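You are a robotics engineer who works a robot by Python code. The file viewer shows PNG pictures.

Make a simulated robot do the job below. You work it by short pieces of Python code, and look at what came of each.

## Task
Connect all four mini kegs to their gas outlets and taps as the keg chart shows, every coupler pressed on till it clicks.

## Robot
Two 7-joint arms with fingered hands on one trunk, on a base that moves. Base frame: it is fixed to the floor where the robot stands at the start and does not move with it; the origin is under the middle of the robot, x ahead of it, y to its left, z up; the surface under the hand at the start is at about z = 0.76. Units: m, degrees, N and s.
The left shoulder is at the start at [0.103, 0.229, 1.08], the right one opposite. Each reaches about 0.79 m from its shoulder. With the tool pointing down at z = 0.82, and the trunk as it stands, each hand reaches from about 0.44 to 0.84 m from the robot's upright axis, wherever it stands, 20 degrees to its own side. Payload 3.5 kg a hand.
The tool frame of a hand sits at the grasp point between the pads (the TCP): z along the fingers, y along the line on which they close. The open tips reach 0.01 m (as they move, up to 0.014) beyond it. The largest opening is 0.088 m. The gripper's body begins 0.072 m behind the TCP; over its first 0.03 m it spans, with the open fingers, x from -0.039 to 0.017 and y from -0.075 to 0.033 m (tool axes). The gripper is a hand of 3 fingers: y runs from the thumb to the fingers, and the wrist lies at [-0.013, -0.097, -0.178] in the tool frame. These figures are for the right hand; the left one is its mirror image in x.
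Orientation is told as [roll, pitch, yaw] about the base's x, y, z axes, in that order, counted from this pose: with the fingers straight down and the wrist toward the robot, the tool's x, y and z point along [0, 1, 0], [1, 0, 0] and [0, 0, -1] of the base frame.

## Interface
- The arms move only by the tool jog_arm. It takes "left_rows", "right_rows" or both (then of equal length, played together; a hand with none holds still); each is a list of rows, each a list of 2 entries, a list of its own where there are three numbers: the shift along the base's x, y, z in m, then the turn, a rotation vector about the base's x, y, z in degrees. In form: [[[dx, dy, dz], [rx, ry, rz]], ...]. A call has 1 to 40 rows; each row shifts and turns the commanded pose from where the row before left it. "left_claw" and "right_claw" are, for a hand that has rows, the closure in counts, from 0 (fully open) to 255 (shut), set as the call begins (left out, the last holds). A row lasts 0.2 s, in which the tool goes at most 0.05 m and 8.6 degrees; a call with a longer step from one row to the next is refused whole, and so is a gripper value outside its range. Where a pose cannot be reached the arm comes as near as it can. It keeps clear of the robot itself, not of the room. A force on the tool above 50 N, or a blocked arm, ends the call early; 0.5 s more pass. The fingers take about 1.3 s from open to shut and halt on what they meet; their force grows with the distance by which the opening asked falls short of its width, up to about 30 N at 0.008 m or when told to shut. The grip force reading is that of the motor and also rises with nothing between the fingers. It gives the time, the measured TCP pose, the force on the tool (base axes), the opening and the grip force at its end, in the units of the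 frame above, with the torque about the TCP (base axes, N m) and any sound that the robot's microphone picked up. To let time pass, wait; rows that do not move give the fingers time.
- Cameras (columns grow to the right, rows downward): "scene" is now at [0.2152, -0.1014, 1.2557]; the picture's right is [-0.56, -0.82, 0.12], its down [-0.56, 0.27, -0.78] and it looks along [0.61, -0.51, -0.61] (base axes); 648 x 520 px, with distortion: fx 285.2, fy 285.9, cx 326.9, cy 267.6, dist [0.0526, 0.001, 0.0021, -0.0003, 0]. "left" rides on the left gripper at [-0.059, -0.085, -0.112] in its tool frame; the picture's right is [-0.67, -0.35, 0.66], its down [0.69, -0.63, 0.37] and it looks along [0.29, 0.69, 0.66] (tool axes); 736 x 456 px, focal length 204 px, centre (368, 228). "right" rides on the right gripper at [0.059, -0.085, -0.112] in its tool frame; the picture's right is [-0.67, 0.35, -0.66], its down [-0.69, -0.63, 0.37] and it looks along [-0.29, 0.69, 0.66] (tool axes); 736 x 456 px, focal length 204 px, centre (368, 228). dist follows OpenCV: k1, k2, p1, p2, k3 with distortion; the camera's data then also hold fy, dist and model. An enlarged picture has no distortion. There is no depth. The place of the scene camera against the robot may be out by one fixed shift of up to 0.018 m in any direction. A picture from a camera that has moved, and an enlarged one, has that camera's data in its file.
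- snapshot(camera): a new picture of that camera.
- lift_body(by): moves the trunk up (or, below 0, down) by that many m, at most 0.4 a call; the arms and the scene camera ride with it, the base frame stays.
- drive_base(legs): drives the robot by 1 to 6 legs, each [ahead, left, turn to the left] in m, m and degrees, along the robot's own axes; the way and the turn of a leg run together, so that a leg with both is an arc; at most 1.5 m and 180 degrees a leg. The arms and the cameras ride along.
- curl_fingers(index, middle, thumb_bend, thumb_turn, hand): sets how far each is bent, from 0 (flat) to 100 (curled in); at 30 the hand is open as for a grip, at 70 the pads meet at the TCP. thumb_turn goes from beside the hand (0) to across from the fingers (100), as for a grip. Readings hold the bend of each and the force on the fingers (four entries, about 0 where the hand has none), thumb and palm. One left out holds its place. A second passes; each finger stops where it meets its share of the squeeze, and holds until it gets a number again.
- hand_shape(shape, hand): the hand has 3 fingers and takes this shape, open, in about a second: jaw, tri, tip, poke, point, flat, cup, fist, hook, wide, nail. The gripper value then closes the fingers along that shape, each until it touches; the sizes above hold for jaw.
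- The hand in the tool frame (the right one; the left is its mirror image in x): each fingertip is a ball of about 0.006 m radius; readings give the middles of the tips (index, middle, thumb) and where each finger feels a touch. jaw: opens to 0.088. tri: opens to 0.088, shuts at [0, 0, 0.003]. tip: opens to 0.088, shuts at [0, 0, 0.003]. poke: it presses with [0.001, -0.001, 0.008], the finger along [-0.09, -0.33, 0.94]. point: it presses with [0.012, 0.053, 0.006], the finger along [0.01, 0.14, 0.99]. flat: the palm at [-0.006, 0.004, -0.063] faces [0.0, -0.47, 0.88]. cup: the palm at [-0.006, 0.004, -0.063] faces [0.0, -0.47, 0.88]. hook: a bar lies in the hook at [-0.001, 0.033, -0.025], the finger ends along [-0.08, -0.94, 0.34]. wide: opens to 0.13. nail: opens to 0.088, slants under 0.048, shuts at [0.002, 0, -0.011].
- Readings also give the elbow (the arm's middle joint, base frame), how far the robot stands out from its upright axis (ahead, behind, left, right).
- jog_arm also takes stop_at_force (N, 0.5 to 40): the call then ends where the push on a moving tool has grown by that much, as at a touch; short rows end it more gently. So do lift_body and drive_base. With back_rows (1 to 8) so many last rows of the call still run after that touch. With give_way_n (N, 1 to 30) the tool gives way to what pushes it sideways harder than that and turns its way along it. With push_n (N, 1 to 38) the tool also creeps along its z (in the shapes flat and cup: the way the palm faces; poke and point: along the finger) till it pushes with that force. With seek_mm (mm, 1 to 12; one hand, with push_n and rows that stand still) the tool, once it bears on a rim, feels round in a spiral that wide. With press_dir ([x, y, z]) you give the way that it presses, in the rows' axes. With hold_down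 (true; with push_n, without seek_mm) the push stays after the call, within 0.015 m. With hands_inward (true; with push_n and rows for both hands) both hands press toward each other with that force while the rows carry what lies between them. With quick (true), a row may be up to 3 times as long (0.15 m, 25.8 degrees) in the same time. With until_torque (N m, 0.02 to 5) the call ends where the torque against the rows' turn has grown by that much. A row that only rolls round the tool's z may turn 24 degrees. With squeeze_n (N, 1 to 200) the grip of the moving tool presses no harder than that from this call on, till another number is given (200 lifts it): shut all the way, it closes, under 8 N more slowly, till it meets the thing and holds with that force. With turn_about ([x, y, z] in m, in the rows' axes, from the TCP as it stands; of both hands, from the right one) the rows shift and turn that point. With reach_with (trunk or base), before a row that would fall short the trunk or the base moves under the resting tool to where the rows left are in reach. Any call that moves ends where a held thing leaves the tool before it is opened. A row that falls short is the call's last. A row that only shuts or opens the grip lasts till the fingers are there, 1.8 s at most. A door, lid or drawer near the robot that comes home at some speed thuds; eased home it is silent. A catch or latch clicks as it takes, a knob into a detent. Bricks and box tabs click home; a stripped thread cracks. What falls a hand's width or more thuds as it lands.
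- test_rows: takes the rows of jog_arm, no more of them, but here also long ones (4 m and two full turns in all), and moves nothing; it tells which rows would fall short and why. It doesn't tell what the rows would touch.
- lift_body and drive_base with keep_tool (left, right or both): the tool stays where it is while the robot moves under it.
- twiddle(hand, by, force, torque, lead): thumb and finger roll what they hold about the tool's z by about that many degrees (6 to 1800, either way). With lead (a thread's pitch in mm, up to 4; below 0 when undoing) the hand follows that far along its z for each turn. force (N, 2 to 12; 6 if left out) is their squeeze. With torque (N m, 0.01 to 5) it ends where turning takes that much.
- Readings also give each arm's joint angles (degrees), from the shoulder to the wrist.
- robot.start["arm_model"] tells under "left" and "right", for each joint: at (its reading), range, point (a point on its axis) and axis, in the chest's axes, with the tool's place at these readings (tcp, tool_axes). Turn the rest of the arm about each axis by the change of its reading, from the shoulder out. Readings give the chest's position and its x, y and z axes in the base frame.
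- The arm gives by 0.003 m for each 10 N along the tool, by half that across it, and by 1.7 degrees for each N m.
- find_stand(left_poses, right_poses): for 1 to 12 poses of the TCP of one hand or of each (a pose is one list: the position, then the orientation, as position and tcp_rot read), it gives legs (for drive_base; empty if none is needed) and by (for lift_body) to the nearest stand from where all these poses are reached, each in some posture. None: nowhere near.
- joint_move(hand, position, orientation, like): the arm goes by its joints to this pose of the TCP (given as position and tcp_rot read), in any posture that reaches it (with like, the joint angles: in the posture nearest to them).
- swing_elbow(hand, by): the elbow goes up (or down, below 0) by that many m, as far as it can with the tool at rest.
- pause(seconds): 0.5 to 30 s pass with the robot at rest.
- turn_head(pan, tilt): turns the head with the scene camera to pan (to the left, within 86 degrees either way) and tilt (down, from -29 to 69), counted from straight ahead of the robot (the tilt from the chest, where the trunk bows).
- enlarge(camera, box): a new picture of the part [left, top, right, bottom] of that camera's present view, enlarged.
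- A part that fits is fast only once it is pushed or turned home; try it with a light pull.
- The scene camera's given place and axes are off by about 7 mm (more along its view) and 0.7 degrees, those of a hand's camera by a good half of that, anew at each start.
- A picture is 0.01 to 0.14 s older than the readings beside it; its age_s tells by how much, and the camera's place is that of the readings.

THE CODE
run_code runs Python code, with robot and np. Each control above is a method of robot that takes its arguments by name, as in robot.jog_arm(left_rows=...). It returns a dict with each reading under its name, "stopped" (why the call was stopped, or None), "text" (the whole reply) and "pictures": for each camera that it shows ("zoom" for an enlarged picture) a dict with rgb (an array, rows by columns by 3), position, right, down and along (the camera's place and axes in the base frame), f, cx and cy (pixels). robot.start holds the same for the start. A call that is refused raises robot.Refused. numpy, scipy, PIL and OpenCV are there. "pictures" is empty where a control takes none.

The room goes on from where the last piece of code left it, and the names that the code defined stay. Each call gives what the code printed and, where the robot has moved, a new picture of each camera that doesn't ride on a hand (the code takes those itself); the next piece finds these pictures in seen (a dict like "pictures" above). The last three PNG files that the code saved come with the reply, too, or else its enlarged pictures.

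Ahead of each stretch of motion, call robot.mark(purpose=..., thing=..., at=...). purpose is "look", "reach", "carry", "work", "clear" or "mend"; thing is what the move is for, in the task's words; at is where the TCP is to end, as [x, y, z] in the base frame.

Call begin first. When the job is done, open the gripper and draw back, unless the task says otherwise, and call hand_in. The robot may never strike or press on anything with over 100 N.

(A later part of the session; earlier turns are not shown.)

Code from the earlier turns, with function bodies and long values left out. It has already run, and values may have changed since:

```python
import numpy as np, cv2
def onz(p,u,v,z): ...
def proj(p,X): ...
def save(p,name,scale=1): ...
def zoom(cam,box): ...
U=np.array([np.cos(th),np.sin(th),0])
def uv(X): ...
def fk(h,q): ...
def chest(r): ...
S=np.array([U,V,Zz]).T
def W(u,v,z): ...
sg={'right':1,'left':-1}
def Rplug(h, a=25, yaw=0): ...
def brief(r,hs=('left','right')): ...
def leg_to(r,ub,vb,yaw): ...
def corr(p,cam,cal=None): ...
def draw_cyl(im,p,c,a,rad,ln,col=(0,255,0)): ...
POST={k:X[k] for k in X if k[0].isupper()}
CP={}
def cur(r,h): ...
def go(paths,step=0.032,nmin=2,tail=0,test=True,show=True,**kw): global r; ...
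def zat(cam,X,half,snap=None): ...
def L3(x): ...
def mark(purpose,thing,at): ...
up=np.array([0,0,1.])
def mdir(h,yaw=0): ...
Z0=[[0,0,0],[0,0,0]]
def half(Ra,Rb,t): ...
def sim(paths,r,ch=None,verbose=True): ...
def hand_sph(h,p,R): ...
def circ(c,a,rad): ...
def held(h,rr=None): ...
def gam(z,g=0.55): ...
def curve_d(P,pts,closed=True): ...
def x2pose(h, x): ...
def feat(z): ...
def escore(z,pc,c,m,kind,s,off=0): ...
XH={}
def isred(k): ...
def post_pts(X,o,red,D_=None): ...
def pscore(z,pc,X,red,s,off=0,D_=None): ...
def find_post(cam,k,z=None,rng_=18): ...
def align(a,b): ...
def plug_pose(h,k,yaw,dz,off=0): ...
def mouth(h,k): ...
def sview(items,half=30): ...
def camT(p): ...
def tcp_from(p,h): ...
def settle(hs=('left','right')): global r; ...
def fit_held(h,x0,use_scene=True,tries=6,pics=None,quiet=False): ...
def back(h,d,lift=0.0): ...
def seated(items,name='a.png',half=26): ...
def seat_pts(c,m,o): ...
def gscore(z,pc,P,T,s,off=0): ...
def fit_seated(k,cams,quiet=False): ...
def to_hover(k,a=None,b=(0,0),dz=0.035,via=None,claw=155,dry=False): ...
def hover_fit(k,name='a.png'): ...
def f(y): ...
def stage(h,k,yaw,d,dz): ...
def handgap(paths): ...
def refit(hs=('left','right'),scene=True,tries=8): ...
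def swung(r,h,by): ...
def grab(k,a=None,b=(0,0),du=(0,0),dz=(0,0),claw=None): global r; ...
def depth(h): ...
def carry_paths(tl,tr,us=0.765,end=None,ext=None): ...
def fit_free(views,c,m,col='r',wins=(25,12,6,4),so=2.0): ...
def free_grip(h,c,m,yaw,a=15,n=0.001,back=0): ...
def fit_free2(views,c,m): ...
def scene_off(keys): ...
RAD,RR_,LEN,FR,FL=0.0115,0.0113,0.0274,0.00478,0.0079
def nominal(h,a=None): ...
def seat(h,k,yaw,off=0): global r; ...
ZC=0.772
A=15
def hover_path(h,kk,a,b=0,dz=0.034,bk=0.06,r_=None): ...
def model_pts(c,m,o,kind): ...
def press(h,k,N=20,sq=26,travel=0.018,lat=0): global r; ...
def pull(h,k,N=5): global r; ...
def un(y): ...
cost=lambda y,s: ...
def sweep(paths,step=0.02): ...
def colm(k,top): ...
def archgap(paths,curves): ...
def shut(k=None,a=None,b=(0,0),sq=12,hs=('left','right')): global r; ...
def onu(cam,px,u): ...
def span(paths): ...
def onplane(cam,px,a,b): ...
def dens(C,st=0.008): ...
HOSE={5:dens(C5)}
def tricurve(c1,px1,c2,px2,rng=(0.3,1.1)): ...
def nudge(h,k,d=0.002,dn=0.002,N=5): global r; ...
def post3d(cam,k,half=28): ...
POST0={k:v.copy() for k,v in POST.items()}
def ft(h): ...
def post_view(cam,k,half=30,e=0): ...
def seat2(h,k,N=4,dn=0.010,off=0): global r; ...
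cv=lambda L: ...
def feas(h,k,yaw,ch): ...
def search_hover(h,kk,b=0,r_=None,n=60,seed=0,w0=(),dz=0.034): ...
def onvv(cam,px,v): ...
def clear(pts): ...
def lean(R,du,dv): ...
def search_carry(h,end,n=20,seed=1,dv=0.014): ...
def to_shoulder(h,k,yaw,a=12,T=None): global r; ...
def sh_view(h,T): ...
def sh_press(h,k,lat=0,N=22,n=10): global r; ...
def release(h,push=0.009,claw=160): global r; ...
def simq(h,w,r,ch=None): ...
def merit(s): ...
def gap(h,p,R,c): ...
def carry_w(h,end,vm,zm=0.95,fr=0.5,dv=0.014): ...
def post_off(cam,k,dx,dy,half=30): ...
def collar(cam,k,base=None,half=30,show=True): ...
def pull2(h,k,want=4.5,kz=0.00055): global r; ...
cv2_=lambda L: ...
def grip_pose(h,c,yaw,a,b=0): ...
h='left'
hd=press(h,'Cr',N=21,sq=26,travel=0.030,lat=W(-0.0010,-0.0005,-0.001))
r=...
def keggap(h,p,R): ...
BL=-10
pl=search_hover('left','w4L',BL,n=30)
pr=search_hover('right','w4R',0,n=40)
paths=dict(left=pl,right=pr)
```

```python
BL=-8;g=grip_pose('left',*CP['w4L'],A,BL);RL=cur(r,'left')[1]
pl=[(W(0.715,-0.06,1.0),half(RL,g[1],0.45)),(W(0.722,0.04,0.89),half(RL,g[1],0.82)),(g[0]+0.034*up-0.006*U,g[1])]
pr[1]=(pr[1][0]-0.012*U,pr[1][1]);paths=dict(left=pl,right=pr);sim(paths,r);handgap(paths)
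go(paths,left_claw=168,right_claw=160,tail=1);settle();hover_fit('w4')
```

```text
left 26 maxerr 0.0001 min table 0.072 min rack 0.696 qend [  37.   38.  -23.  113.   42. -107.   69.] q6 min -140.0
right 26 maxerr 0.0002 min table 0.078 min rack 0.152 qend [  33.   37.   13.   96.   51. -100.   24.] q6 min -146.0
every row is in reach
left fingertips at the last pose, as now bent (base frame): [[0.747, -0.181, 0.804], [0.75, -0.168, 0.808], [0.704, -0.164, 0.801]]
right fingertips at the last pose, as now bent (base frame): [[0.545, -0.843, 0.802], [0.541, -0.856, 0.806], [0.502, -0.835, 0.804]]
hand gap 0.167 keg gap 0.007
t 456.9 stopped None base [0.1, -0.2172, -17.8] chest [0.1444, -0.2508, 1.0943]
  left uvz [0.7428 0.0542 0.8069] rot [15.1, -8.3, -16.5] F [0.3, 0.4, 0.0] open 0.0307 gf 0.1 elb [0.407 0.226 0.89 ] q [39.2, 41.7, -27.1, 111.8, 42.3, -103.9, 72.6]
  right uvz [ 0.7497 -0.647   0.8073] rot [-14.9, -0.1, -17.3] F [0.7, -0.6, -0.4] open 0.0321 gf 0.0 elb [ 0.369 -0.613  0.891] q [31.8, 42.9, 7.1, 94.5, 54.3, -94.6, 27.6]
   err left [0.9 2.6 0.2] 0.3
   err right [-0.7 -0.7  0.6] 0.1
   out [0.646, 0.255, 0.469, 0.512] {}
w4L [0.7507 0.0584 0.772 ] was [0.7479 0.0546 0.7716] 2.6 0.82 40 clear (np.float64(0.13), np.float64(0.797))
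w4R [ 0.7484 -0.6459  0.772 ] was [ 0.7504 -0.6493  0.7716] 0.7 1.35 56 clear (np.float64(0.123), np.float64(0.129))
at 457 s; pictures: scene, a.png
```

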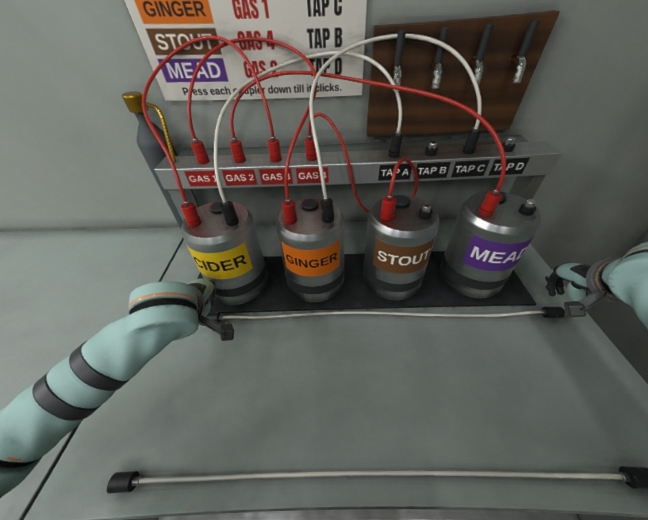

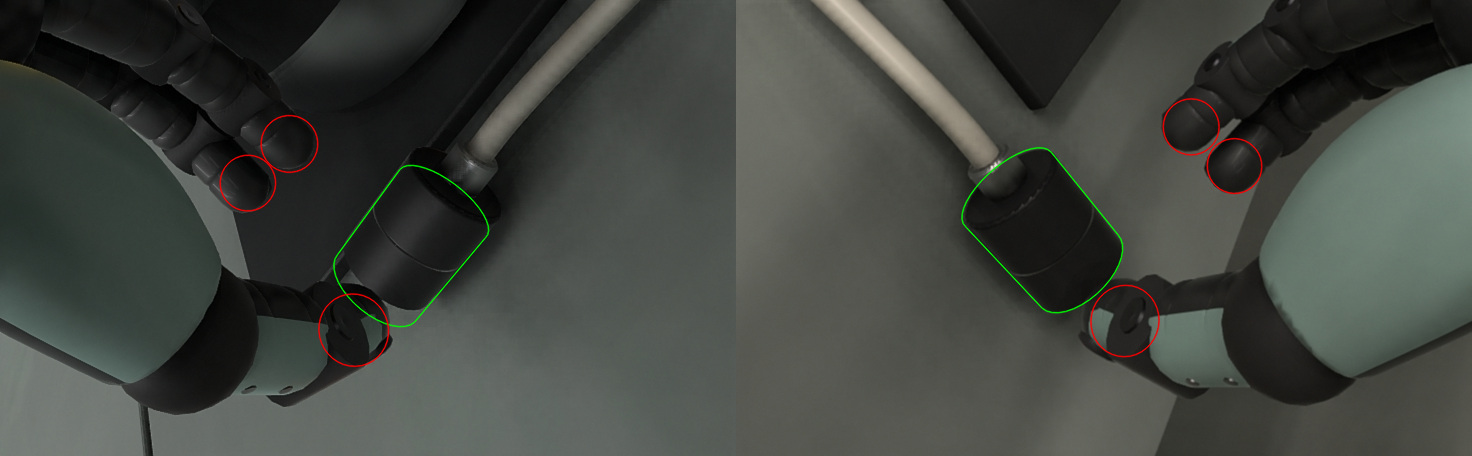

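```python
c0=W(0.748,0.0546,0.772)
z=zat('left',c0,40);im=gam(z,0.4);pc=corr(z,'left');draw_cyl(im,pc,c0,mdir('left',1.0),RAD,LEN)
z2=zat('right',W(0.768,-0.615,0.762),25);im2=gam(z2,0.45);save(np.hstack([im,im2]),'a.png')
```

```text
at 457 s; pictures: a.png
```

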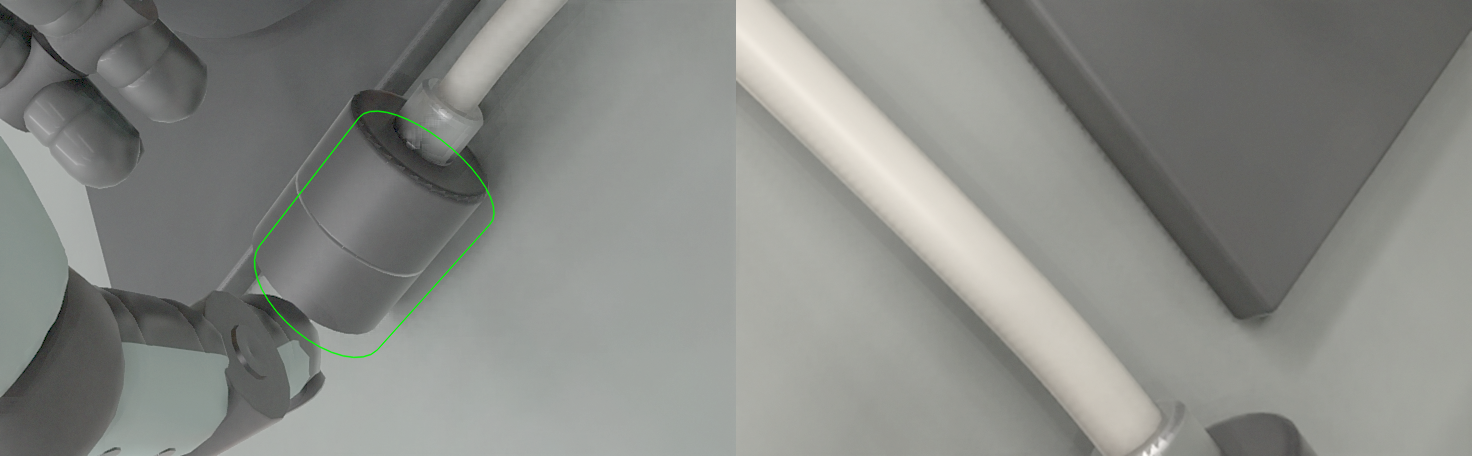

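```python
a=proj(pc,c0)+np.array([-5,-21]);c=onz(pc,a[0],a[1],ZC);print(uv(c));CP['w4L']=(c,1.0);CP['w4R']=(CP['w4R'][0],0.3)
p2=corr(z2,'right');B=onz(p2,1238-736,318,0.7605);print('mat corner',uv(B))
for t in(0.003,0.004,0.005,0.006,0.008): print(t,proj(p2,B+t*up)+[736,0])
print('mat edge near left',[uv(onz(pc,*px,0.7605)) for px in((475,5),(245,295))])
for b in(-8,-12):
    p,R=grip_pose('left',*CP['w4L'],A,b);print(b,[uv(p+R@np.array(t)).round(4) for t in r['left_fingertips']],keggap('left',p,R))
```

```text
[0.7514 0.0537 0.772 ]
mat corner [ 0.7749 -0.6321  0.7605]
0.003 [1258.6335  313.5572]
0.004 [1265.5953  312.0582]
0.005 [1272.5997  310.5501]
0.006 [1279.6471  309.0326]
0.008 [1293.8725  305.9696]
mat edge near left [array([0.7721, 0.0256, 0.7605]), array([0.771 , 0.0949, 0.7605])]
-8 [array([0.7732, 0.0474, 0.7714]), array([0.7727, 0.0599, 0.7749]), array([0.7294, 0.051 , 0.7685])] -0.0025
-12 [array([0.7733, 0.0474, 0.7729]), array([0.7725, 0.0599, 0.7764]), array([0.7298, 0.051 , 0.767 ])] 0.0001
at 457 s; pictures: none, as the robot has not moved
```

```python
ok=grab('w4',b=(-10,0),du=(-0.002,0),dz=(0.0008,0))
if ok:
    shut('w4',b=(-10,0))
    for hh in sg: nominal(hh)
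    refit(scene=False,tries=4)
    for hh in sg: depth(hh)
```

```text
t 458.2 stopped None base [0.1, -0.2172, -17.8] chest [0.1442, -0.2507, 1.0943]
  left uvz [0.7502 0.0509 0.7745] rot [14.9, -10.0, -16.4] F [-1.0, -0.8, 1.6] open 0.0306 gf 0.0 elb [0.401 0.222 0.884] q [38.0, 41.0, -30.7, 107.4, 34.4, -95.3, 72.0]
  right uvz [ 0.7486 -0.6431  0.7729] rot [-14.9, -0.1, -17.3] F [-0.1, -0.6, -0.6] open 0.0321 gf 0.0 elb [ 0.358 -0.606  0.879] q [29.7, 40.9, 5.3, 92.6, 49.7, -88.6, 25.9]
   err left [0.8 0.2 0.6] 0.2
   err right [ 0.2 -0.1 -0.2] 0.3
   out [0.644, 0.255, 0.466, 0.504] {}
settled err {'left': array([0.1, 0.9, 0.6]), 'right': array([-0.3,  1.6,  0.4])}
t 459.7 stopped None base [0.1, -0.2172, -17.8] chest [0.1438, -0.2506, 1.0926]
  left uvz [0.7543 0.0495 0.7754] rot [14.8, -10.4, -16.4] F [2.5, 0.0, 8.3] open 0.0175 gf 12.0 elb [0.404 0.221 0.885] q [38.4, 40.8, -30.8, 106.9, 33.9, -94.6, 71.9]
  right uvz [ 0.7472 -0.6433  0.7727] rot [-14.9, -0.2, -17.3] F [0.2, 0.0, 1.1] open 0.0182 gf 11.7 elb [ 0.358 -0.606  0.879] q [29.6, 40.9, 5.3, 92.4, 49.5, -88.2, 25.6]
left [12.6, 2.1, 0.0, 0.1, 6.8, 0.0] [[-0.0049, 0.0124, 0.0041], [0.0088, 0.0132, 0.0033], [-0.0002, -0.017, 0.002]]
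right [7.9, 4.1, 0.0, 0.0, 11.8, 0.0] [[0.006, 0.0144, 0.0027], [-0.0094, 0.0149, 0.0031], [-0.0005, -0.0152, 0.0016]]
left in hand mm [ 1.5 -1.5  3.1] tilt [13.9 -1.4] off [ 7. -5.] score -60.1 tipdist [13.9 14.9 15.6] along [-6.3  6.8 -1.5]
     mouths [(np.float64(-60.1), [14.8, -1.8, 6.4], [14.0, -1.0]), (np.float64(-59.2), [14.6, -2.0, 6.5], [15.0, -2.0]), (np.float64(-31.5), [12.1, -0.2, 11.4], [32.0, 8.0])]
     [12.6, 2.1, 0.0, 0.1, 6.8, 0.0]
right in hand mm [-3.9 -0.5  0.9] tilt [16.9 -1. ] off [ 0. -1.] score -55.9 tipdist [15.4 15.5 14.9] along [-9.2  5.6 -2.8]
     mouths [(np.float64(-55.9), [-17.0, -0.7, 4.9], [17.0, -1.0]), (np.float64(-55.8), [-17.2, -0.7, 4.7], [16.0, -1.0]), (np.float64(-55.7), [-17.3, -0.1, 5.3], [17.0, -1.0])]
     [7.9, 4.1, 0.0, 0.0, 11.8, 0.0]
    right tips beyond the axis, mm (index, middle, thumb) [4.6 0.5 1.7]
    left tips beyond the axis, mm (index, middle, thumb) [ 2.5 -1.6 -0.7]
at 460 s; pictures: scene, l.png, r.png
```

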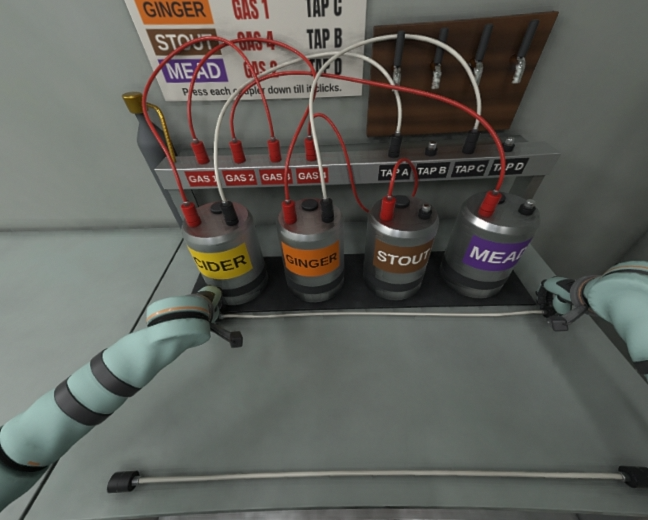

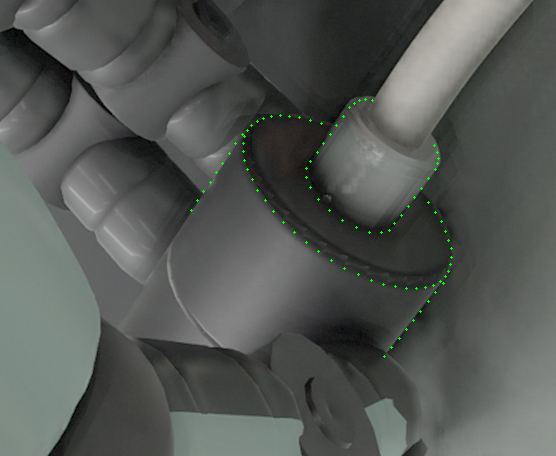

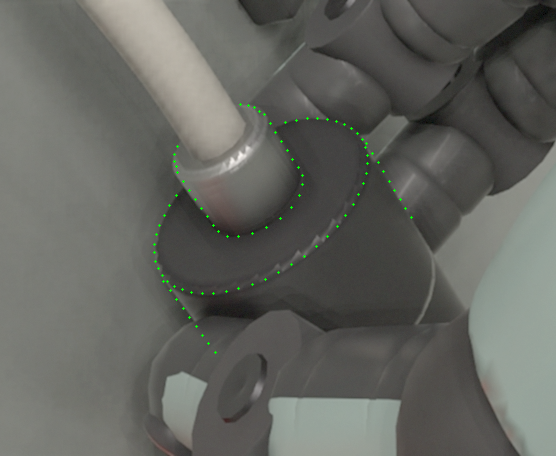

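```python
h='left';mark('mend','black coupler beside the mat',cur(r,h)[0]+W(-0.012,0,-0.003))
r=robot.jog_arm(left_rows=[[L3(W(-0.006,0,0.0015)),L3(W(0,2,0))],[L3(W(-0.006,0,0)),L3(W(0,2,0))]]);settle([h]);print(ft(h),uv(cur(r,h)[0]))
dz=0.7724-cur(r,h)[0][2]
r=robot.jog_arm(left_rows=[Z0,[[0,0,dz/2],[0,0,0]],[[0,0,dz/2],[0,0,0]]],squeeze_n=2);settle([h]);print(ft(h),uv(cur(r,h)[0]),r['left_finger forces'])
r=robot.jog_arm(left_rows=[Z0,Z0],squeeze_n=11);settle([h]);print(r['t'],r['stopped'],ft(h),uv(cur(r,h)[0]),r['left_finger forces'])
nominal(h);refit((h,),scene=False,tries=4);depth(h)
```

```text
('F', array([ 2.3, -1.2,  3.1]), 'M', array([ 0.02, -0.02,  0.  ])) [0.7396 0.0496 0.7743]
('F', array([2.6, 1.5, 7.3]), 'M', array([ 0.04, -0.02,  0.03])) [0.7391 0.0505 0.7743] [3.9, 3.0, 0.1, 0.0, 3.9, 0.0]
462.2 None ('F', array([2.2, 1.3, 7.1]), 'M', array([-0.01, -0.01, -0.01])) [0.7389 0.0504 0.7741] [8.1, 4.6, 0.0, 0.1, 10.3, 0.1]
left in hand mm [ 1.8 -2.5  1.1] tilt [15.3 -0.3] off [ 1. 16.] score -60.2 tipdist [14.8 15.3 15.6] along [-5.6  7.6 -0.9]
     mouths [(np.float64(-60.2), [15.0, -2.6, 4.7], [15.0, -0.0]), (np.float64(-59.8), [14.9, -2.4, 4.9], [16.0, 0.0]), (np.float64(-59.8), [14.9, -2.8, 4.5], [15.0, -0.0])]
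     [8.1, 4.6, 0.0, 0.1, 10.3, 0.1]
    left tips beyond the axis, mm (index, middle, thumb) [ 4.4 -0.2  1.3]
at 462 s; pictures: scene, l.png
```

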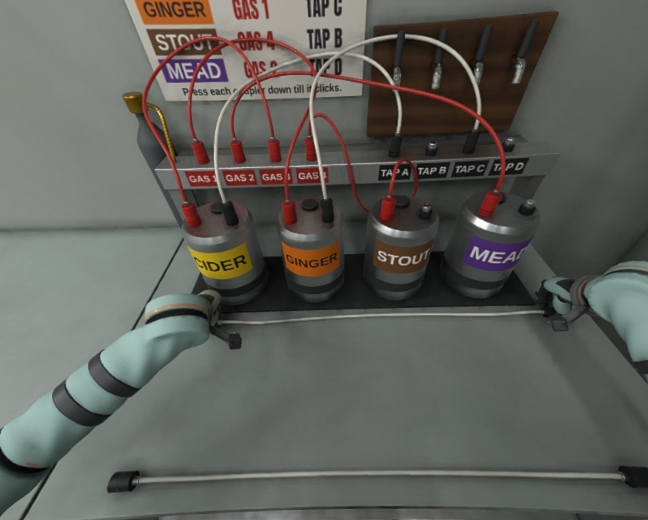

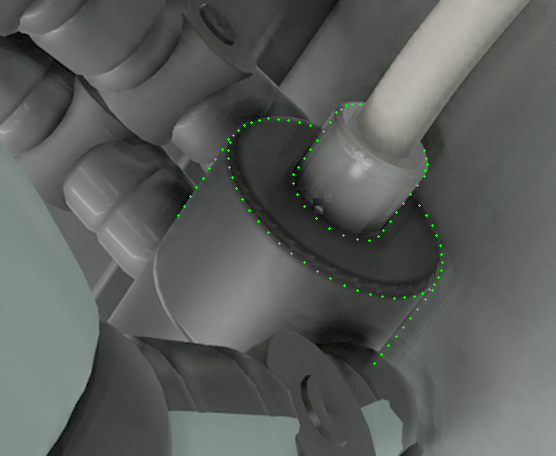

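```python
YL,YR=28,18
QL0=plug_pose('left','Sb',28,0.012)[1];QR0=plug_pose('right','TB',24,0.012)[1]
def carry_w2(h,end,vm,um,zm=0.95,fr=0.5,dv=0.014,du=-0.025):
    p,R=cur(r,h)
    return [(p+W(du,sg[h]*dv,0.05),half(R,end[1],0.05)),(W(um,vm,zm),half(R,end[1],fr)),end]
wl=carry_w2('left',(W(0.715,0.05,1.06),lean(QL0,1,0)),0.035,0.695,zm=0.95,fr=0.5,dv=0.004);wr=carry_w2('right',(W(0.725,-0.435,1.075),lean(QR0,1,0)),-0.53,0.70,zm=0.96,fr=0.55,dv=0.024)
paths=dict(left=wl,right=wr);span(paths);sl,sr=simq('left',wl,r),simq('right',wr,r);print({k:np.round(v,3) for k,v in sl.items()},{k:np.round(v,3) for k,v in sr.items()});handgap(paths)
assert sr['rack']>0.115 and sl['err']<0.002 and sr['err']<0.002 and min(sl['table'],sr['table'])>0.06
mark('carry','white beer line for the STOUT keg',wl[-1][0])
go(paths,tail=0,squeeze_n=10)
ch=chest(r);pts=fk('right',r['right_joint angles'])[2]@ch[1].T+ch[0];cl=[clear(pts+t*W(0.012,-0.09,0)) for t in(0,0.5,1)];print(cl)
if not r['stopped'] and min(c[1] for c in cl)>0.12 and min(r['left_opening'],r['right_opening'])>0.012:
    r=robot.drive_base(legs=[leg_to(r,0.172,-0.27,0)]);brief(r);settle()
    refit(scene=False,tries=3)
    for hh in sg: depth(hh)
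    P3={c:robot.snapshot(camera=c)['pictures'][c] for c in('left','right','scene')}
    save(np.vstack([P3['left']['rgb'],P3['right']['rgb']]),'a.png')
```

```text
span [0.651, 0.639, 0.626, 0.614, 0.603, 0.593, 0.584, 0.575, 0.567, 0.56, 0.553, 0.546, 0.54, 0.533, 0.526, 0.52, 0.513, 0.507, 0.501, 0.494, 0.488, 0.484, 0.483]
tiltL [1.0, 3.0, 5.0, 10.0, 14.0, 18.0, 22.0, 27.0, 31.0, 35.0, 40.0, 44.0, 49.0, 53.0, 58.0, 62.0, 67.0, 71.0, 76.0, 80.0, 85.0, 88.0, 89.0]
tiltR [3.0, 4.0, 6.0, 10.0, 15.0, 19.0, 23.0, 27.0, 31.0, 36.0, 40.0, 44.0, 49.0, 53.0, 58.0, 62.0, 67.0, 71.0, 76.0, 80.0, 85.0, 88.0, 89.0]
{'err': np.float64(0.002), 'table': np.float64(0.082), 'rack': np.float64(0.797), 'q': array([  37.201,   27.665,    2.299,  141.524,   36.312, -113.252,  144.573]), 'q6': np.float64(-119.299), 'q7': np.float64(144.573), 'q2': np.float64(34.559), 'q4': np.float64(141.996)} {'err': np.float64(0.0), 'table': np.float64(0.068), 'rack': np.float64(0.132), 'q': array([  46.68 ,    6.837,    6.801,  138.341,   23.17 , -118.012,  124.583]), 'q6': np.float64(-121.103), 'q7': np.float64(124.583), 'q2': np.float64(34.162), 'q4': np.float64(139.966)}
hand gap 0.364 keg gap 0.014
t 468.0 stopped None base [0.1, -0.2172, -17.8] chest [0.1449, -0.2496, 1.0928]
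  left uvz [0.7165 0.0496 1.0562] rot [-74.0, -0.2, 44.7] F [0.3, -0.2, 0.1] open 0.0159 gf 7.4 elb [0.397 0.116 0.832] q [36.2, 14.8, 6.5, 141.0, 28.6, -108.2, 129.4]
  right uvz [ 0.7267 -0.4347  1.0748] rot [72.2, -0.5, -82.9] F [0.4, 0.0, 0.0] open 0.0164 gf 9.4 elb [ 0.435 -0.439  0.852] q [45.4, 8.9, 6.1, 137.8, 24.2, -116.7, 126.2]
   err left [ 1.5 -0.4 -3.8] 0.5
   err right [ 1.7  0.3 -0.2] 0.4
   out [0.588, 0.255, 0.34, 0.324] {}
[(np.float64(0.077), np.float64(0.31)), (np.float64(0.077), np.float64(0.265)), (np.float64(0.077), np.float64(0.221))]
t 469.9 stopped None base [0.0822, -0.3077, -17.2] chest [0.1191, -0.3246, 1.0903]
  left uvz [ 0.7255 -0.0364  1.0528] rot [-73.8, 0.1, 45.2] F [0.7, -0.4, -0.6] open 0.016 gf 7.1 elb [0.417 0.023 0.834] q [37.7, 14.4, 3.9, 138.0, 25.9, -107.4, 129.8]
  right uvz [ 0.7408 -0.5211  1.0723] rot [72.1, -0.6, -82.3] F [-0.1, -0.6, -0.3] open 0.0168 gf 10.2 elb [ 0.442 -0.535  0.849] q [44.3, 10.8, 7.7, 134.8, 25.0, -112.7, 125.6]
left in hand mm [ 1.  -2.5  1.2] tilt [10.8 -0.5] off [12. -4.] score -56.3 tipdist [14.6 15.3 15.6] along [-5.2  8.2 -0.2]
     mouths [(np.float64(-56.3), [14.5, -2.6, 3.8], [11.0, -0.0]), (np.float64(-55.3), [14.5, -2.3, 4.6], [12.0, -0.0]), (np.float64(-54.4), [14.4, -2.5, 4.3], [12.0, -0.0])]
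     [5.8, 2.1, 0.0, 0.1, 7.5, 0.0]
right in hand mm [-4.1  0.4  1.6] tilt [13.7  0.1] off [4. 0.] score -52.7 tipdist [14.2 14.  15.2] along [-9.   5.  -4.5]
     mouths [(np.float64(-52.7), [-17.4, 0.4, 4.8], [14.0, 0.0]), (np.float64(-52.6), [-17.5, 0.4, 4.9], [14.0, 0.0]), (np.float64(-52.5), [-17.3, 0.5, 4.4], [13.0, 1.0])]
     [6.3, 3.4, 0.0, 0.0, 9.3, 0.0]
    right tips beyond the axis, mm (index, middle, thumb) [4.5 0.5 1.7]
    left tips beyond the axis, mm (index, middle, thumb) [3.7 0.1 1. ]
at 470 s; pictures: scene, l.png, r.png, a.png
```

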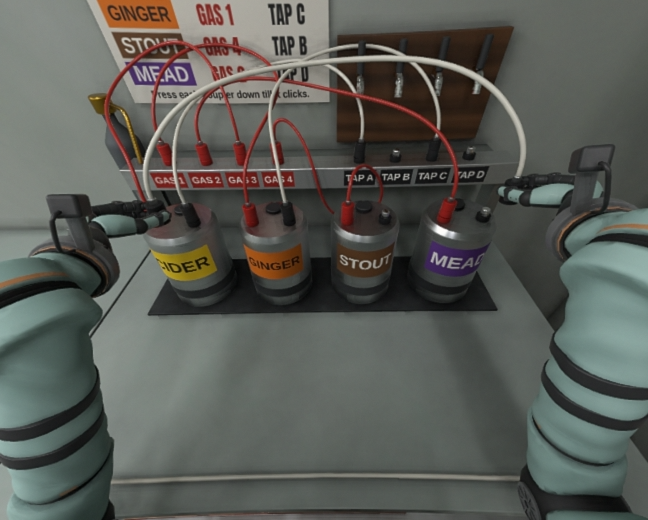

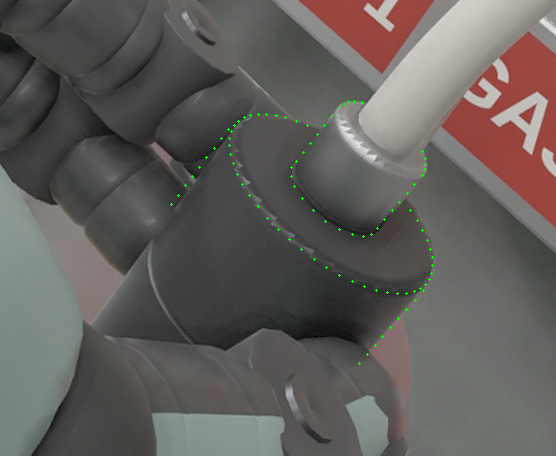

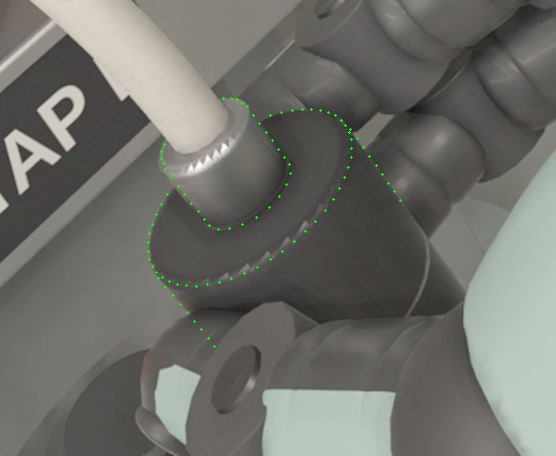

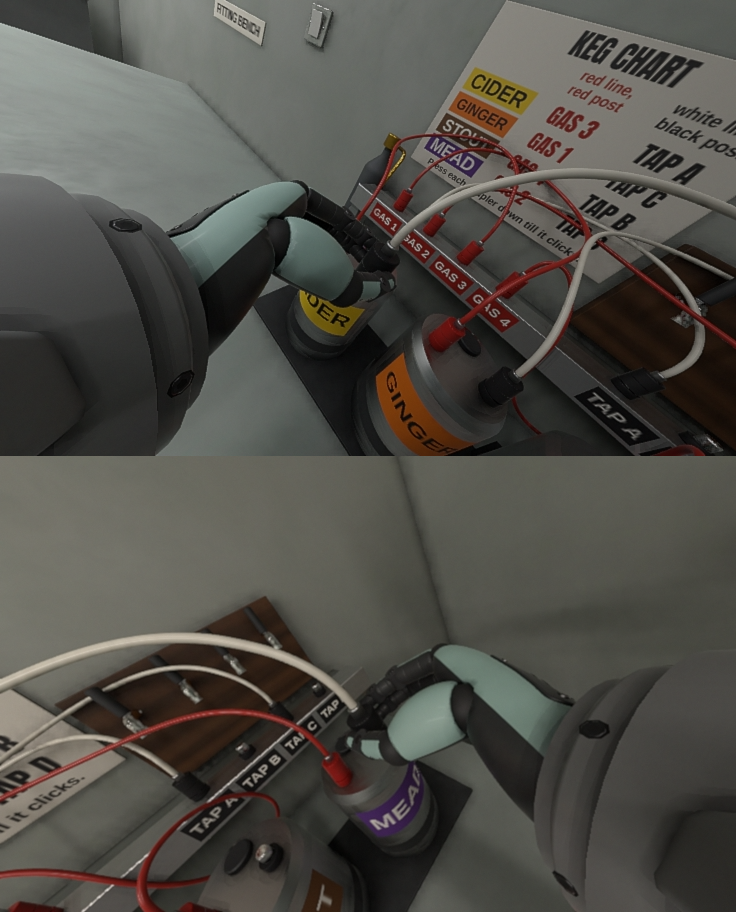

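```python
sc=corr(P3['scene'],'scene');rc=corr(P3['right'],'right');sh=lambda L:[(x,y-456) for x,y in L]
C4=tricurve(sc,[(456,190),(457,165),(448,142),(428,120),(395,105),(360,95),(320,88)],rc,sh([(330,757),(305,730),(275,717),(235,712),(190,718),(130,738),(70,765),(0,798)]),(0.42,0.75))
C3=tricurve(sc,[(348,197),(349,180),(355,170),(366,166),(377,172),(381,185),(379,200)],rc,sh([(147,910),(143,880),(155,850),(185,820),(220,798),(250,793),(273,803),(278,818)]),(0.45,0.72))
z=zoom('scene',[300,60,480,230]);save(z['rgb'],'b.png')
```

```text
(456, 190) [ 0.838 -0.494  1.018] 0.2
(457, 165) [ 0.853 -0.488  1.056] 0.3
(448, 142) [ 0.864 -0.468  1.089] 0.4
(428, 120) [ 0.872 -0.43   1.12 ] 0.1
(395, 105) [ 0.915 -0.385  1.13 ] 1.9
(360, 95) [ 1.055 -0.339  1.112] 1.1
(320, 88) [ 1.    -0.26   1.138] 0.0
(348, 197) [ 0.834 -0.308  1.011] 16.2
(349, 180) [ 0.855 -0.31   1.032] 0.7
(355, 170) [ 0.987 -0.332  0.987] 0.2
(366, 166) [ 0.88  -0.341  1.045] 1.3
(377, 172) [ 0.92  -0.369  1.014] 0.5
(381, 185) [ 0.944 -0.384  0.973] 0.3
(379, 200) [ 0.958 -0.387  0.929] 0.5
at 470 s; pictures: b.png
```

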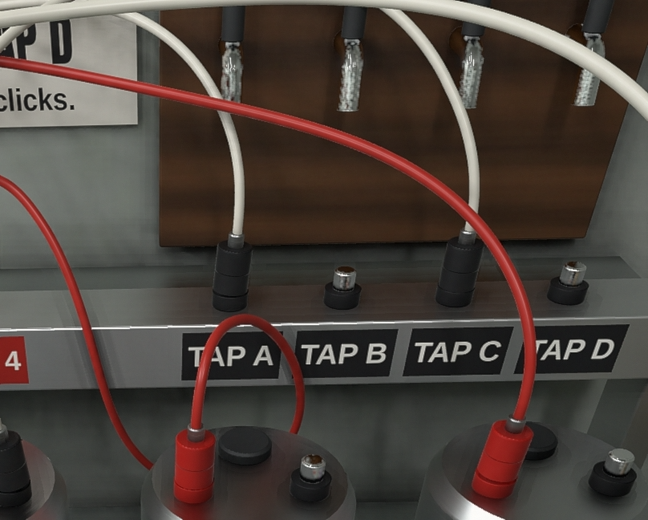

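```python
HOSE[4]=dens(np.array([POST0['Mr']+0.025*up,W(0.848,-0.488,1.056),W(0.862,-0.468,1.089),W(0.88,-0.43,1.118),W(0.915,-0.385,1.13),W(0.95,-0.33,1.135),W(1.0,-0.26,1.14)]))
HOSE[3]=dens(np.array([POST0['Sr']+0.025*up,W(0.848,-0.31,1.03),W(0.865,-0.322,1.045),W(0.88,-0.341,1.045),W(0.905,-0.36,1.03),W(0.92,-0.369,1.014),W(0.944,-0.384,0.973)]))
YR=15;QR=plug_pose('right','TB',YR,0.012)[1];RL=cur(r,'left')[1]
wr=[(W(0.765,-0.43,1.075),lean(QR,-1,0)),(W(0.85,-0.392,1.072),QR),(W(0.925,-0.397,1.068),QR),plug_pose('right','TB',YR,0.011)]
wl=[(W(0.73,-0.06,1.058),RL),(W(0.735,-0.085,1.058),RL),(W(0.74,-0.11,1.055),RL),(W(0.745,-0.13,1.05),plug_pose('left','Sb',YL,0)[1])]
paths=dict(left=wl,right=wr);sim(paths,r);handgap(paths);archgap(paths,{'3':HOSE[3],'4':HOSE[4],'TA':colm('TA',0.06),'TC':colm('TC',0.06),'Gr':colm('Gr',0.08)})
mark('carry','white beer line: STOUT keg to TAP B',wr[-1][0])
go(paths,step=0.022,tail=1,squeeze_n=11);settle()
refit(scene=False,tries=3)
for hh in sg: depth(hh)
i2=collar('right','TB');print(mouth('right','TB'));save(i2,'a.png')
```

```text
left 12 maxerr 0.0002 min table 0.069 min rack 0.641 qend [  42.   10.  -14.  132.    7. -102.  140.] q6 min -112.0
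right 12 maxerr 0.0001 min table 0.083 min rack 0.232 qend [ 76.  12. -14.  65.  -8. -79. 155.] q6 min -115.0
every row is in reach
left fingertips at the last pose, as now bent (base frame): [[0.685, -0.341, 1.056], [0.683, -0.337, 1.042], [0.661, -0.36, 1.051]]
right fingertips at the last pose, as now bent (base frame): [[0.814, -0.699, 1.068], [0.809, -0.7, 1.054], [0.812, -0.67, 1.064]]
hand gap 0.146 keg gap 0.083
left 19 {'3': (np.float64(0.182), 18), '4': (np.float64(0.279), 18), 'TA': (np.float64(0.294), 18), 'TC': (np.float64(0.404), 18), 'Gr': (np.float64(0.07), 18)}
right 19 {'3': (np.float64(0.024), 14), '4': (np.float64(0.003), 15), 'TA': (np.float64(0.043), 16), 'TC': (np.float64(0.02), 18), 'Gr': (np.float64(0.189), 16)}
t 474.6 stopped None base [0.0823, -0.3074, -17.2] chest [0.1199, -0.3238, 1.0912]
  left uvz [ 0.7442 -0.1292  1.051 ] rot [-79.2, -0.5, 44.6] F [0.4, -0.2, 0.0] open 0.0161 gf 7.8 elb [ 0.429 -0.002  0.842] q [41.8, 12.7, -15.3, 131.2, 7.7, -102.8, 143.5]
  right uvz [ 0.9772 -0.414   1.0616] rot [76.7, 0.2, -92.3] F [0.2, 0.1, -0.6] open 0.0155 gf 11.1 elb [ 0.545 -0.491  0.982] q [75.9, 13.2, -15.3, 63.5, -7.6, -78.0, 156.4]
   err left [-0.8  0.8  1. ] 0.1
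   err right [ 1.5 -1.6 -0.5] 0.4
   out [0.824, 0.26, 0.334, 0.305] {}
left in hand mm [ 0.9 -2.3  2. ] tilt [11.4 -1.9] off [ 4. -0.] score -57.4 tipdist [15.2 15.2 15.8] along [-5.5  7.8 -1.2]
     mouths [(np.float64(-57.4), [14.3, -2.7, 4.7], [11.0, -2.0]), (np.float64(-57.1), [14.2, -2.9, 4.5], [11.0, -2.0]), (np.float64(-42.2), [14.9, -2.0, 2.8], [6.0, -0.0])]
     [5.8, 1.8, 0.1, 0.0, 7.5, 0.0]
right in hand mm [-4.5 -0.1  0.9] tilt [17.6  2. ] off [-1.  7.] score -50.0 tipdist [13.9 15.1 15.5] along [-8.4  6.  -4.1]
     mouths [(np.float64(-50.0), [-17.5, 0.4, 5.0], [18.0, 2.0]), (np.float64(-49.9), [-17.7, 0.2, 4.8], [17.0, 2.0]), (np.float64(-49.0), [-17.8, 1.0, 5.1], [17.0, 3.0])]
     [7.3, 3.7, 0.0, 0.0, 10.9, 0.1]
    right tips beyond the axis, mm (index, middle, thumb) [4.9 0.8 3.6]
    left tips beyond the axis, mm (index, middle, thumb) [ 3.3 -0.7  0.6]
TB collar px (-12, -16) score 8.5 offset [ 1.3 -0.7  1.4]
(array([ 1.6, -1. , 10.5]), array([ 4.6, -0.7]))
at 475 s; pictures: scene, l.png, r.png, a.png
```

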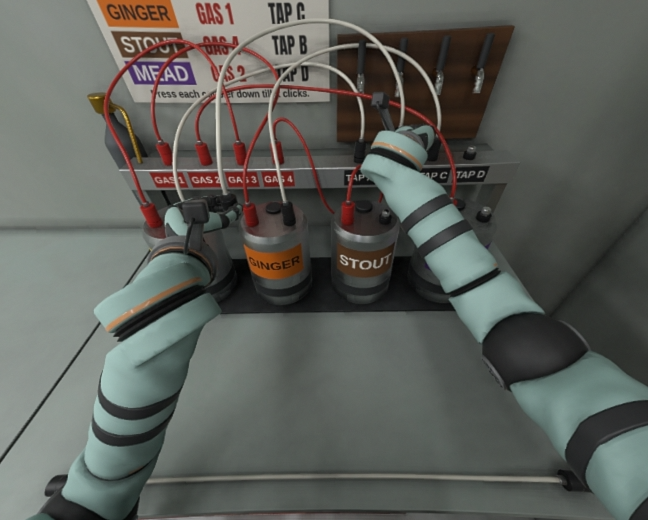

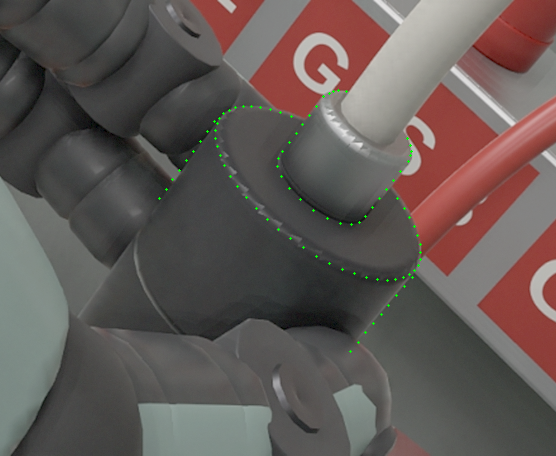

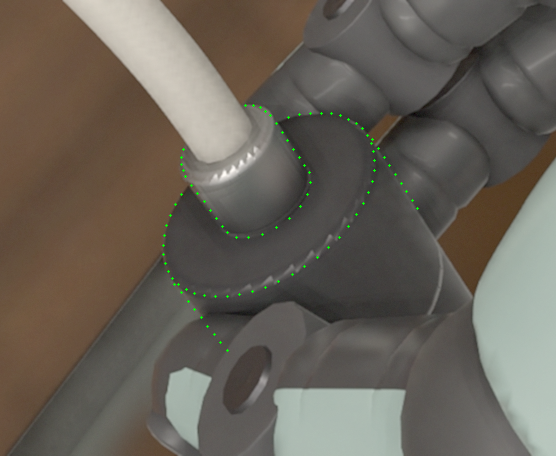

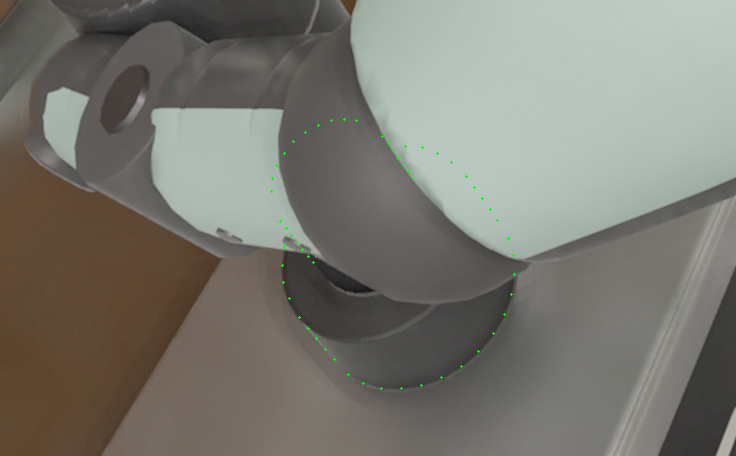

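```python
def seat3(h,k,N=4,dn=0.012,f=0.85):
    global r
    c,m=held(h);mo=c+m*LEN/2;p,R=cur(r,h);w=np.cross(m,-up)*f;e=POST[k]-mo;z=-e[2];e[2]=min(0,0.003-z);e=e-np.cross(w,mo-p)
    rows=[[L3(e/2),L3(np.degrees(w)/2)]]*2+[[[0,0,-(dn+0.003)/4],[0,0,0]]]*4+[Z0]
    r=robot.jog_arm(**{h+'_rows':rows},stop_at_force=N);hd=r.get('heard');settle([h])
    print('seat',k,r['t'],r['stopped'] and r['stopped'][:20],hd,ft(h),r[h+'_finger forces'],'mouth',mouth(h,k));return mouth(h,k)[0][2]
h='right';mark('work','black coupler onto TAP B',plug_pose(h,'TB',YR,-0.011)[0])
z=seat3(h,'TB')
refit((h,),scene=False,tries=2);depth(h);print(mouth(h,'TB'));save(post_view(h,'TB'),'a.png')
```

```text
seat TB 476.4 stopped in row 7 (ri None ('F', array([ 0.3,  1.4, -2.3]), 'M', array([-0.  , -0.03, -0.04])) [7.3, 3.8, 0.1, 0.1, 11.5, 0.1] mouth (array([-0.9,  0.5, -6. ]), array([ 0.6, -0.5]))
right in hand mm [-4.6 -0.5  0.7] tilt [20.9  2.2] off [ 6. -0.] score -54.2 tipdist [14.5 15.4 15.3] along [-8.2  6.  -4. ]
     mouths [(np.float64(-54.2), [-17.4, -0.0, 5.6], [21.0, 2.0]), (np.float64(-54.2), [-17.2, -0.5, 5.2], [21.0, 2.0])]
     [7.3, 3.8, 0.1, 0.1, 11.5, 0.1]
    right tips beyond the axis, mm (index, middle, thumb) [5.6 0.7 4. ]
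(array([-0.4,  1. , -6. ]), array([3.8, 0.3]))
at 477 s; pictures: scene, r.png, a.png
```

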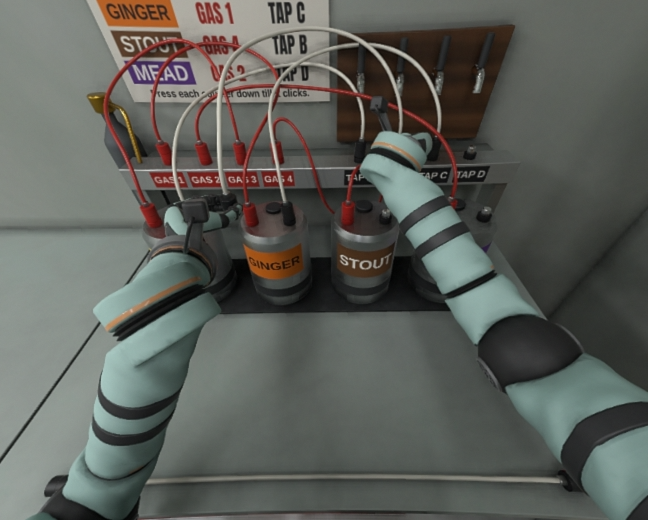

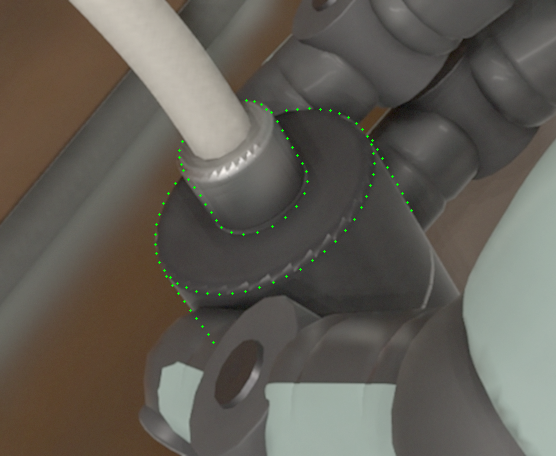

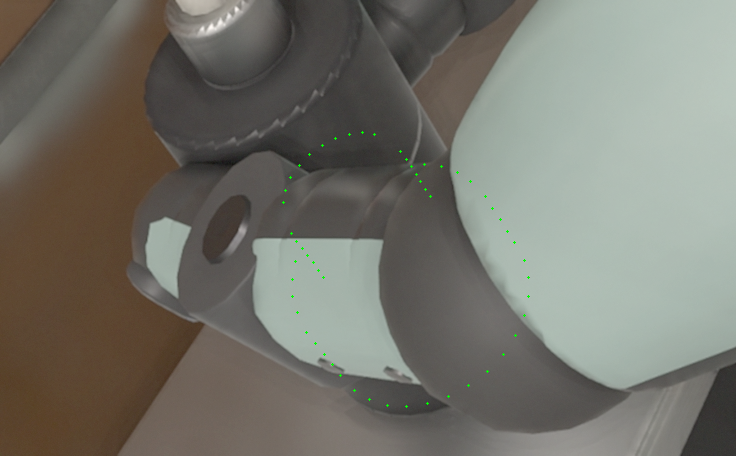

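```python
hd=press(h,'TB',N=21,sq=24,travel=0.033,lat=W(0.0008,0.002,-0.001));print(r['t'],ft(h),r[h+'_fingertips'])
if hd: dp=pull2(h,'TB',want=4,kz=0.00055)
XH[h]=XH[h]+np.array([0.002,0,0,0,0]);refit((h,),scene=False,tries=4);depth(h);print(mouth(h,'TB'))
save(post_view('right','TB',40),'a.png')
```

```text
press TB stopped in row 9 (right hand): the force on the tool changed HEARD snap F [-0.4, 0.6, 5.4] [16.1, 9.9, 0.0, 0.0, 25.1, 0.0] 0.0136
  mouth (array([  0.6,   0.2, -15. ]), array([ 4.4, -0.1]))
479.3 ('F', array([-0.6,  0.5,  5.4]), 'M', array([-0.08, -0.01, -0.01])) [[0.0055, 0.0143, 0.0046], [-0.0103, 0.0149, 0.0038], [0.002, -0.0142, 0.0023]]
pull 5.2 mm ('F', array([ 0. , -2.1, -2.6]), 'M', array([-0.01, -0.  , -0.04])) None (array([  0.5,   1.2, -13.6]), array([4.1, 0.1]))
right in hand mm [-3.7  0.1  0.2] tilt [17.6 -0.9] off [9. 8.] score -52.3 tipdist [15.8 15.  14. ] along [-7.6  7.2 -3.7]
     mouths [(np.float64(-52.3), [-16.7, -0.2, 4.3], [18.0, -1.0]), (np.float64(-51.3), [-17.0, 0.5, 4.9], [18.0, -0.0]), (np.float64(-49.5), [-17.0, 0.8, 5.7], [19.0, -0.0])]
     [16.2, 10.5, 0.0, 0.1, 24.2, 0.0]
    right tips beyond the axis, mm (index, middle, thumb) [7.  1.5 3.2]
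(array([ -0.6,   1. , -12.5]), array([0.2, 2.2]))
at 480 s; pictures: scene, r.png, a.png
```

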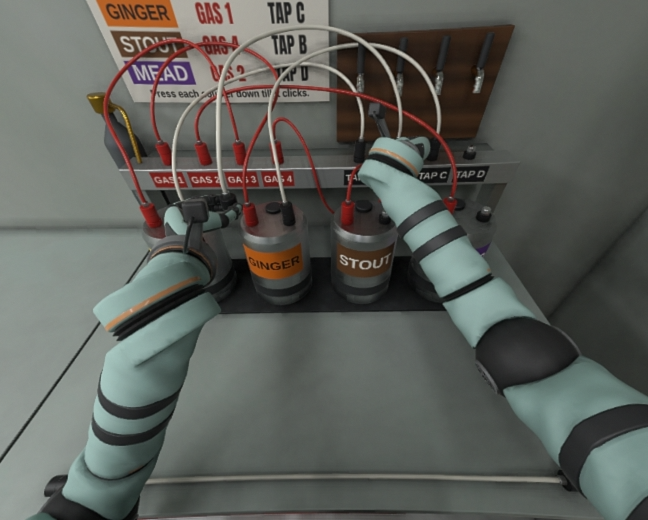

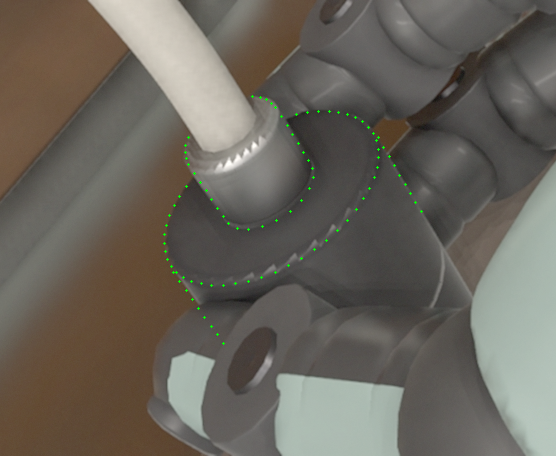

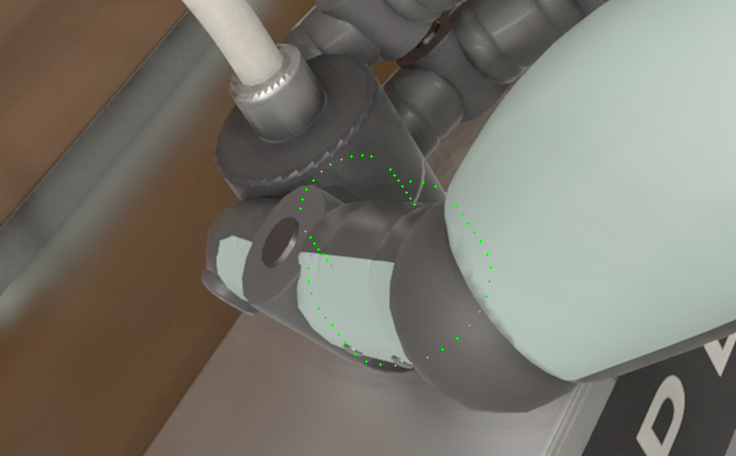

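```python
p,R=cur(r,'right');wr=[(p-0.018*R[:,2]+0.003*up,R),(W(0.925,-0.399,1.06),R),(W(0.85,-0.393,1.068),R),(W(0.77,-0.425,1.07),R)]
mark('clear','black coupler on TAP B',wr[-1][0])
r=robot.jog_arm(right_rows=[[[0,0,-0.001],[0,0,0]],Z0],right_claw=164,squeeze_n=12);settle()
archgap(dict(right=wr),{'3':HOSE[3],'4':HOSE[4]});go(dict(right=wr),step=0.03,show=False);settle()
QL=plug_pose('left','Sb',YL,0.012)[1]
wr=[(W(0.752,-0.52,1.068),Rplug('right',20,20)),(W(0.745,-0.60,1.06),Rplug('right',22,24))]
wl=[(W(0.75,-0.20,1.052),lean(QL,0,2)),(W(0.762,-0.31,1.04),lean(QL,0,4)),(W(0.79,-0.362,1.022),lean(QL,0,3)),plug_pose('left','Sb',YL,0.010)]
paths=dict(left=wl,right=wr);sim(paths,r);handgap(paths);archgap(paths,{'3':HOSE[3],'Sr':colm('Sr',0.02),'Gb':colm('Gb',0.08),'Mr':colm('Mr',0.08)})
```

```text
right 13 {'3': (np.float64(0.02), 0), '4': (np.float64(0.003), 2)}
left 11 maxerr 0.0 min table 0.076 min rack 0.437 qend [ 68.  -8. -34.  74. -16. -93. 170.] q6 min -106.0
right 11 maxerr 0.0001 min table 0.086 min rack 0.195 qend [  44.   15.   22.  132.   37. -113.  117.] q6 min -116.0
every row is in reach
left fingertips at the last pose, as now bent (base frame): [[0.699, -0.602, 1.008], [0.697, -0.599, 0.995], [0.676, -0.621, 1.003]]
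right fingertips at the last pose, as now bent (base frame): [[0.54, -0.814, 1.063], [0.534, -0.816, 1.05], [0.533, -0.771, 1.058]]
hand gap 0.096 keg gap 0.03
left 17 {'3': (np.float64(0.01), 16), 'Sr': (np.float64(0.014), 16), 'Gb': (np.float64(0.063), 4), 'Mr': (np.float64(0.085), 16)}
right 17 {'3': (np.float64(0.125), 0), 'Sr': (np.float64(0.136), 0), 'Gb': (np.float64(0.214), 0), 'Mr': (np.float64(0.06), 3)}
at 484 s; pictures: scene
```

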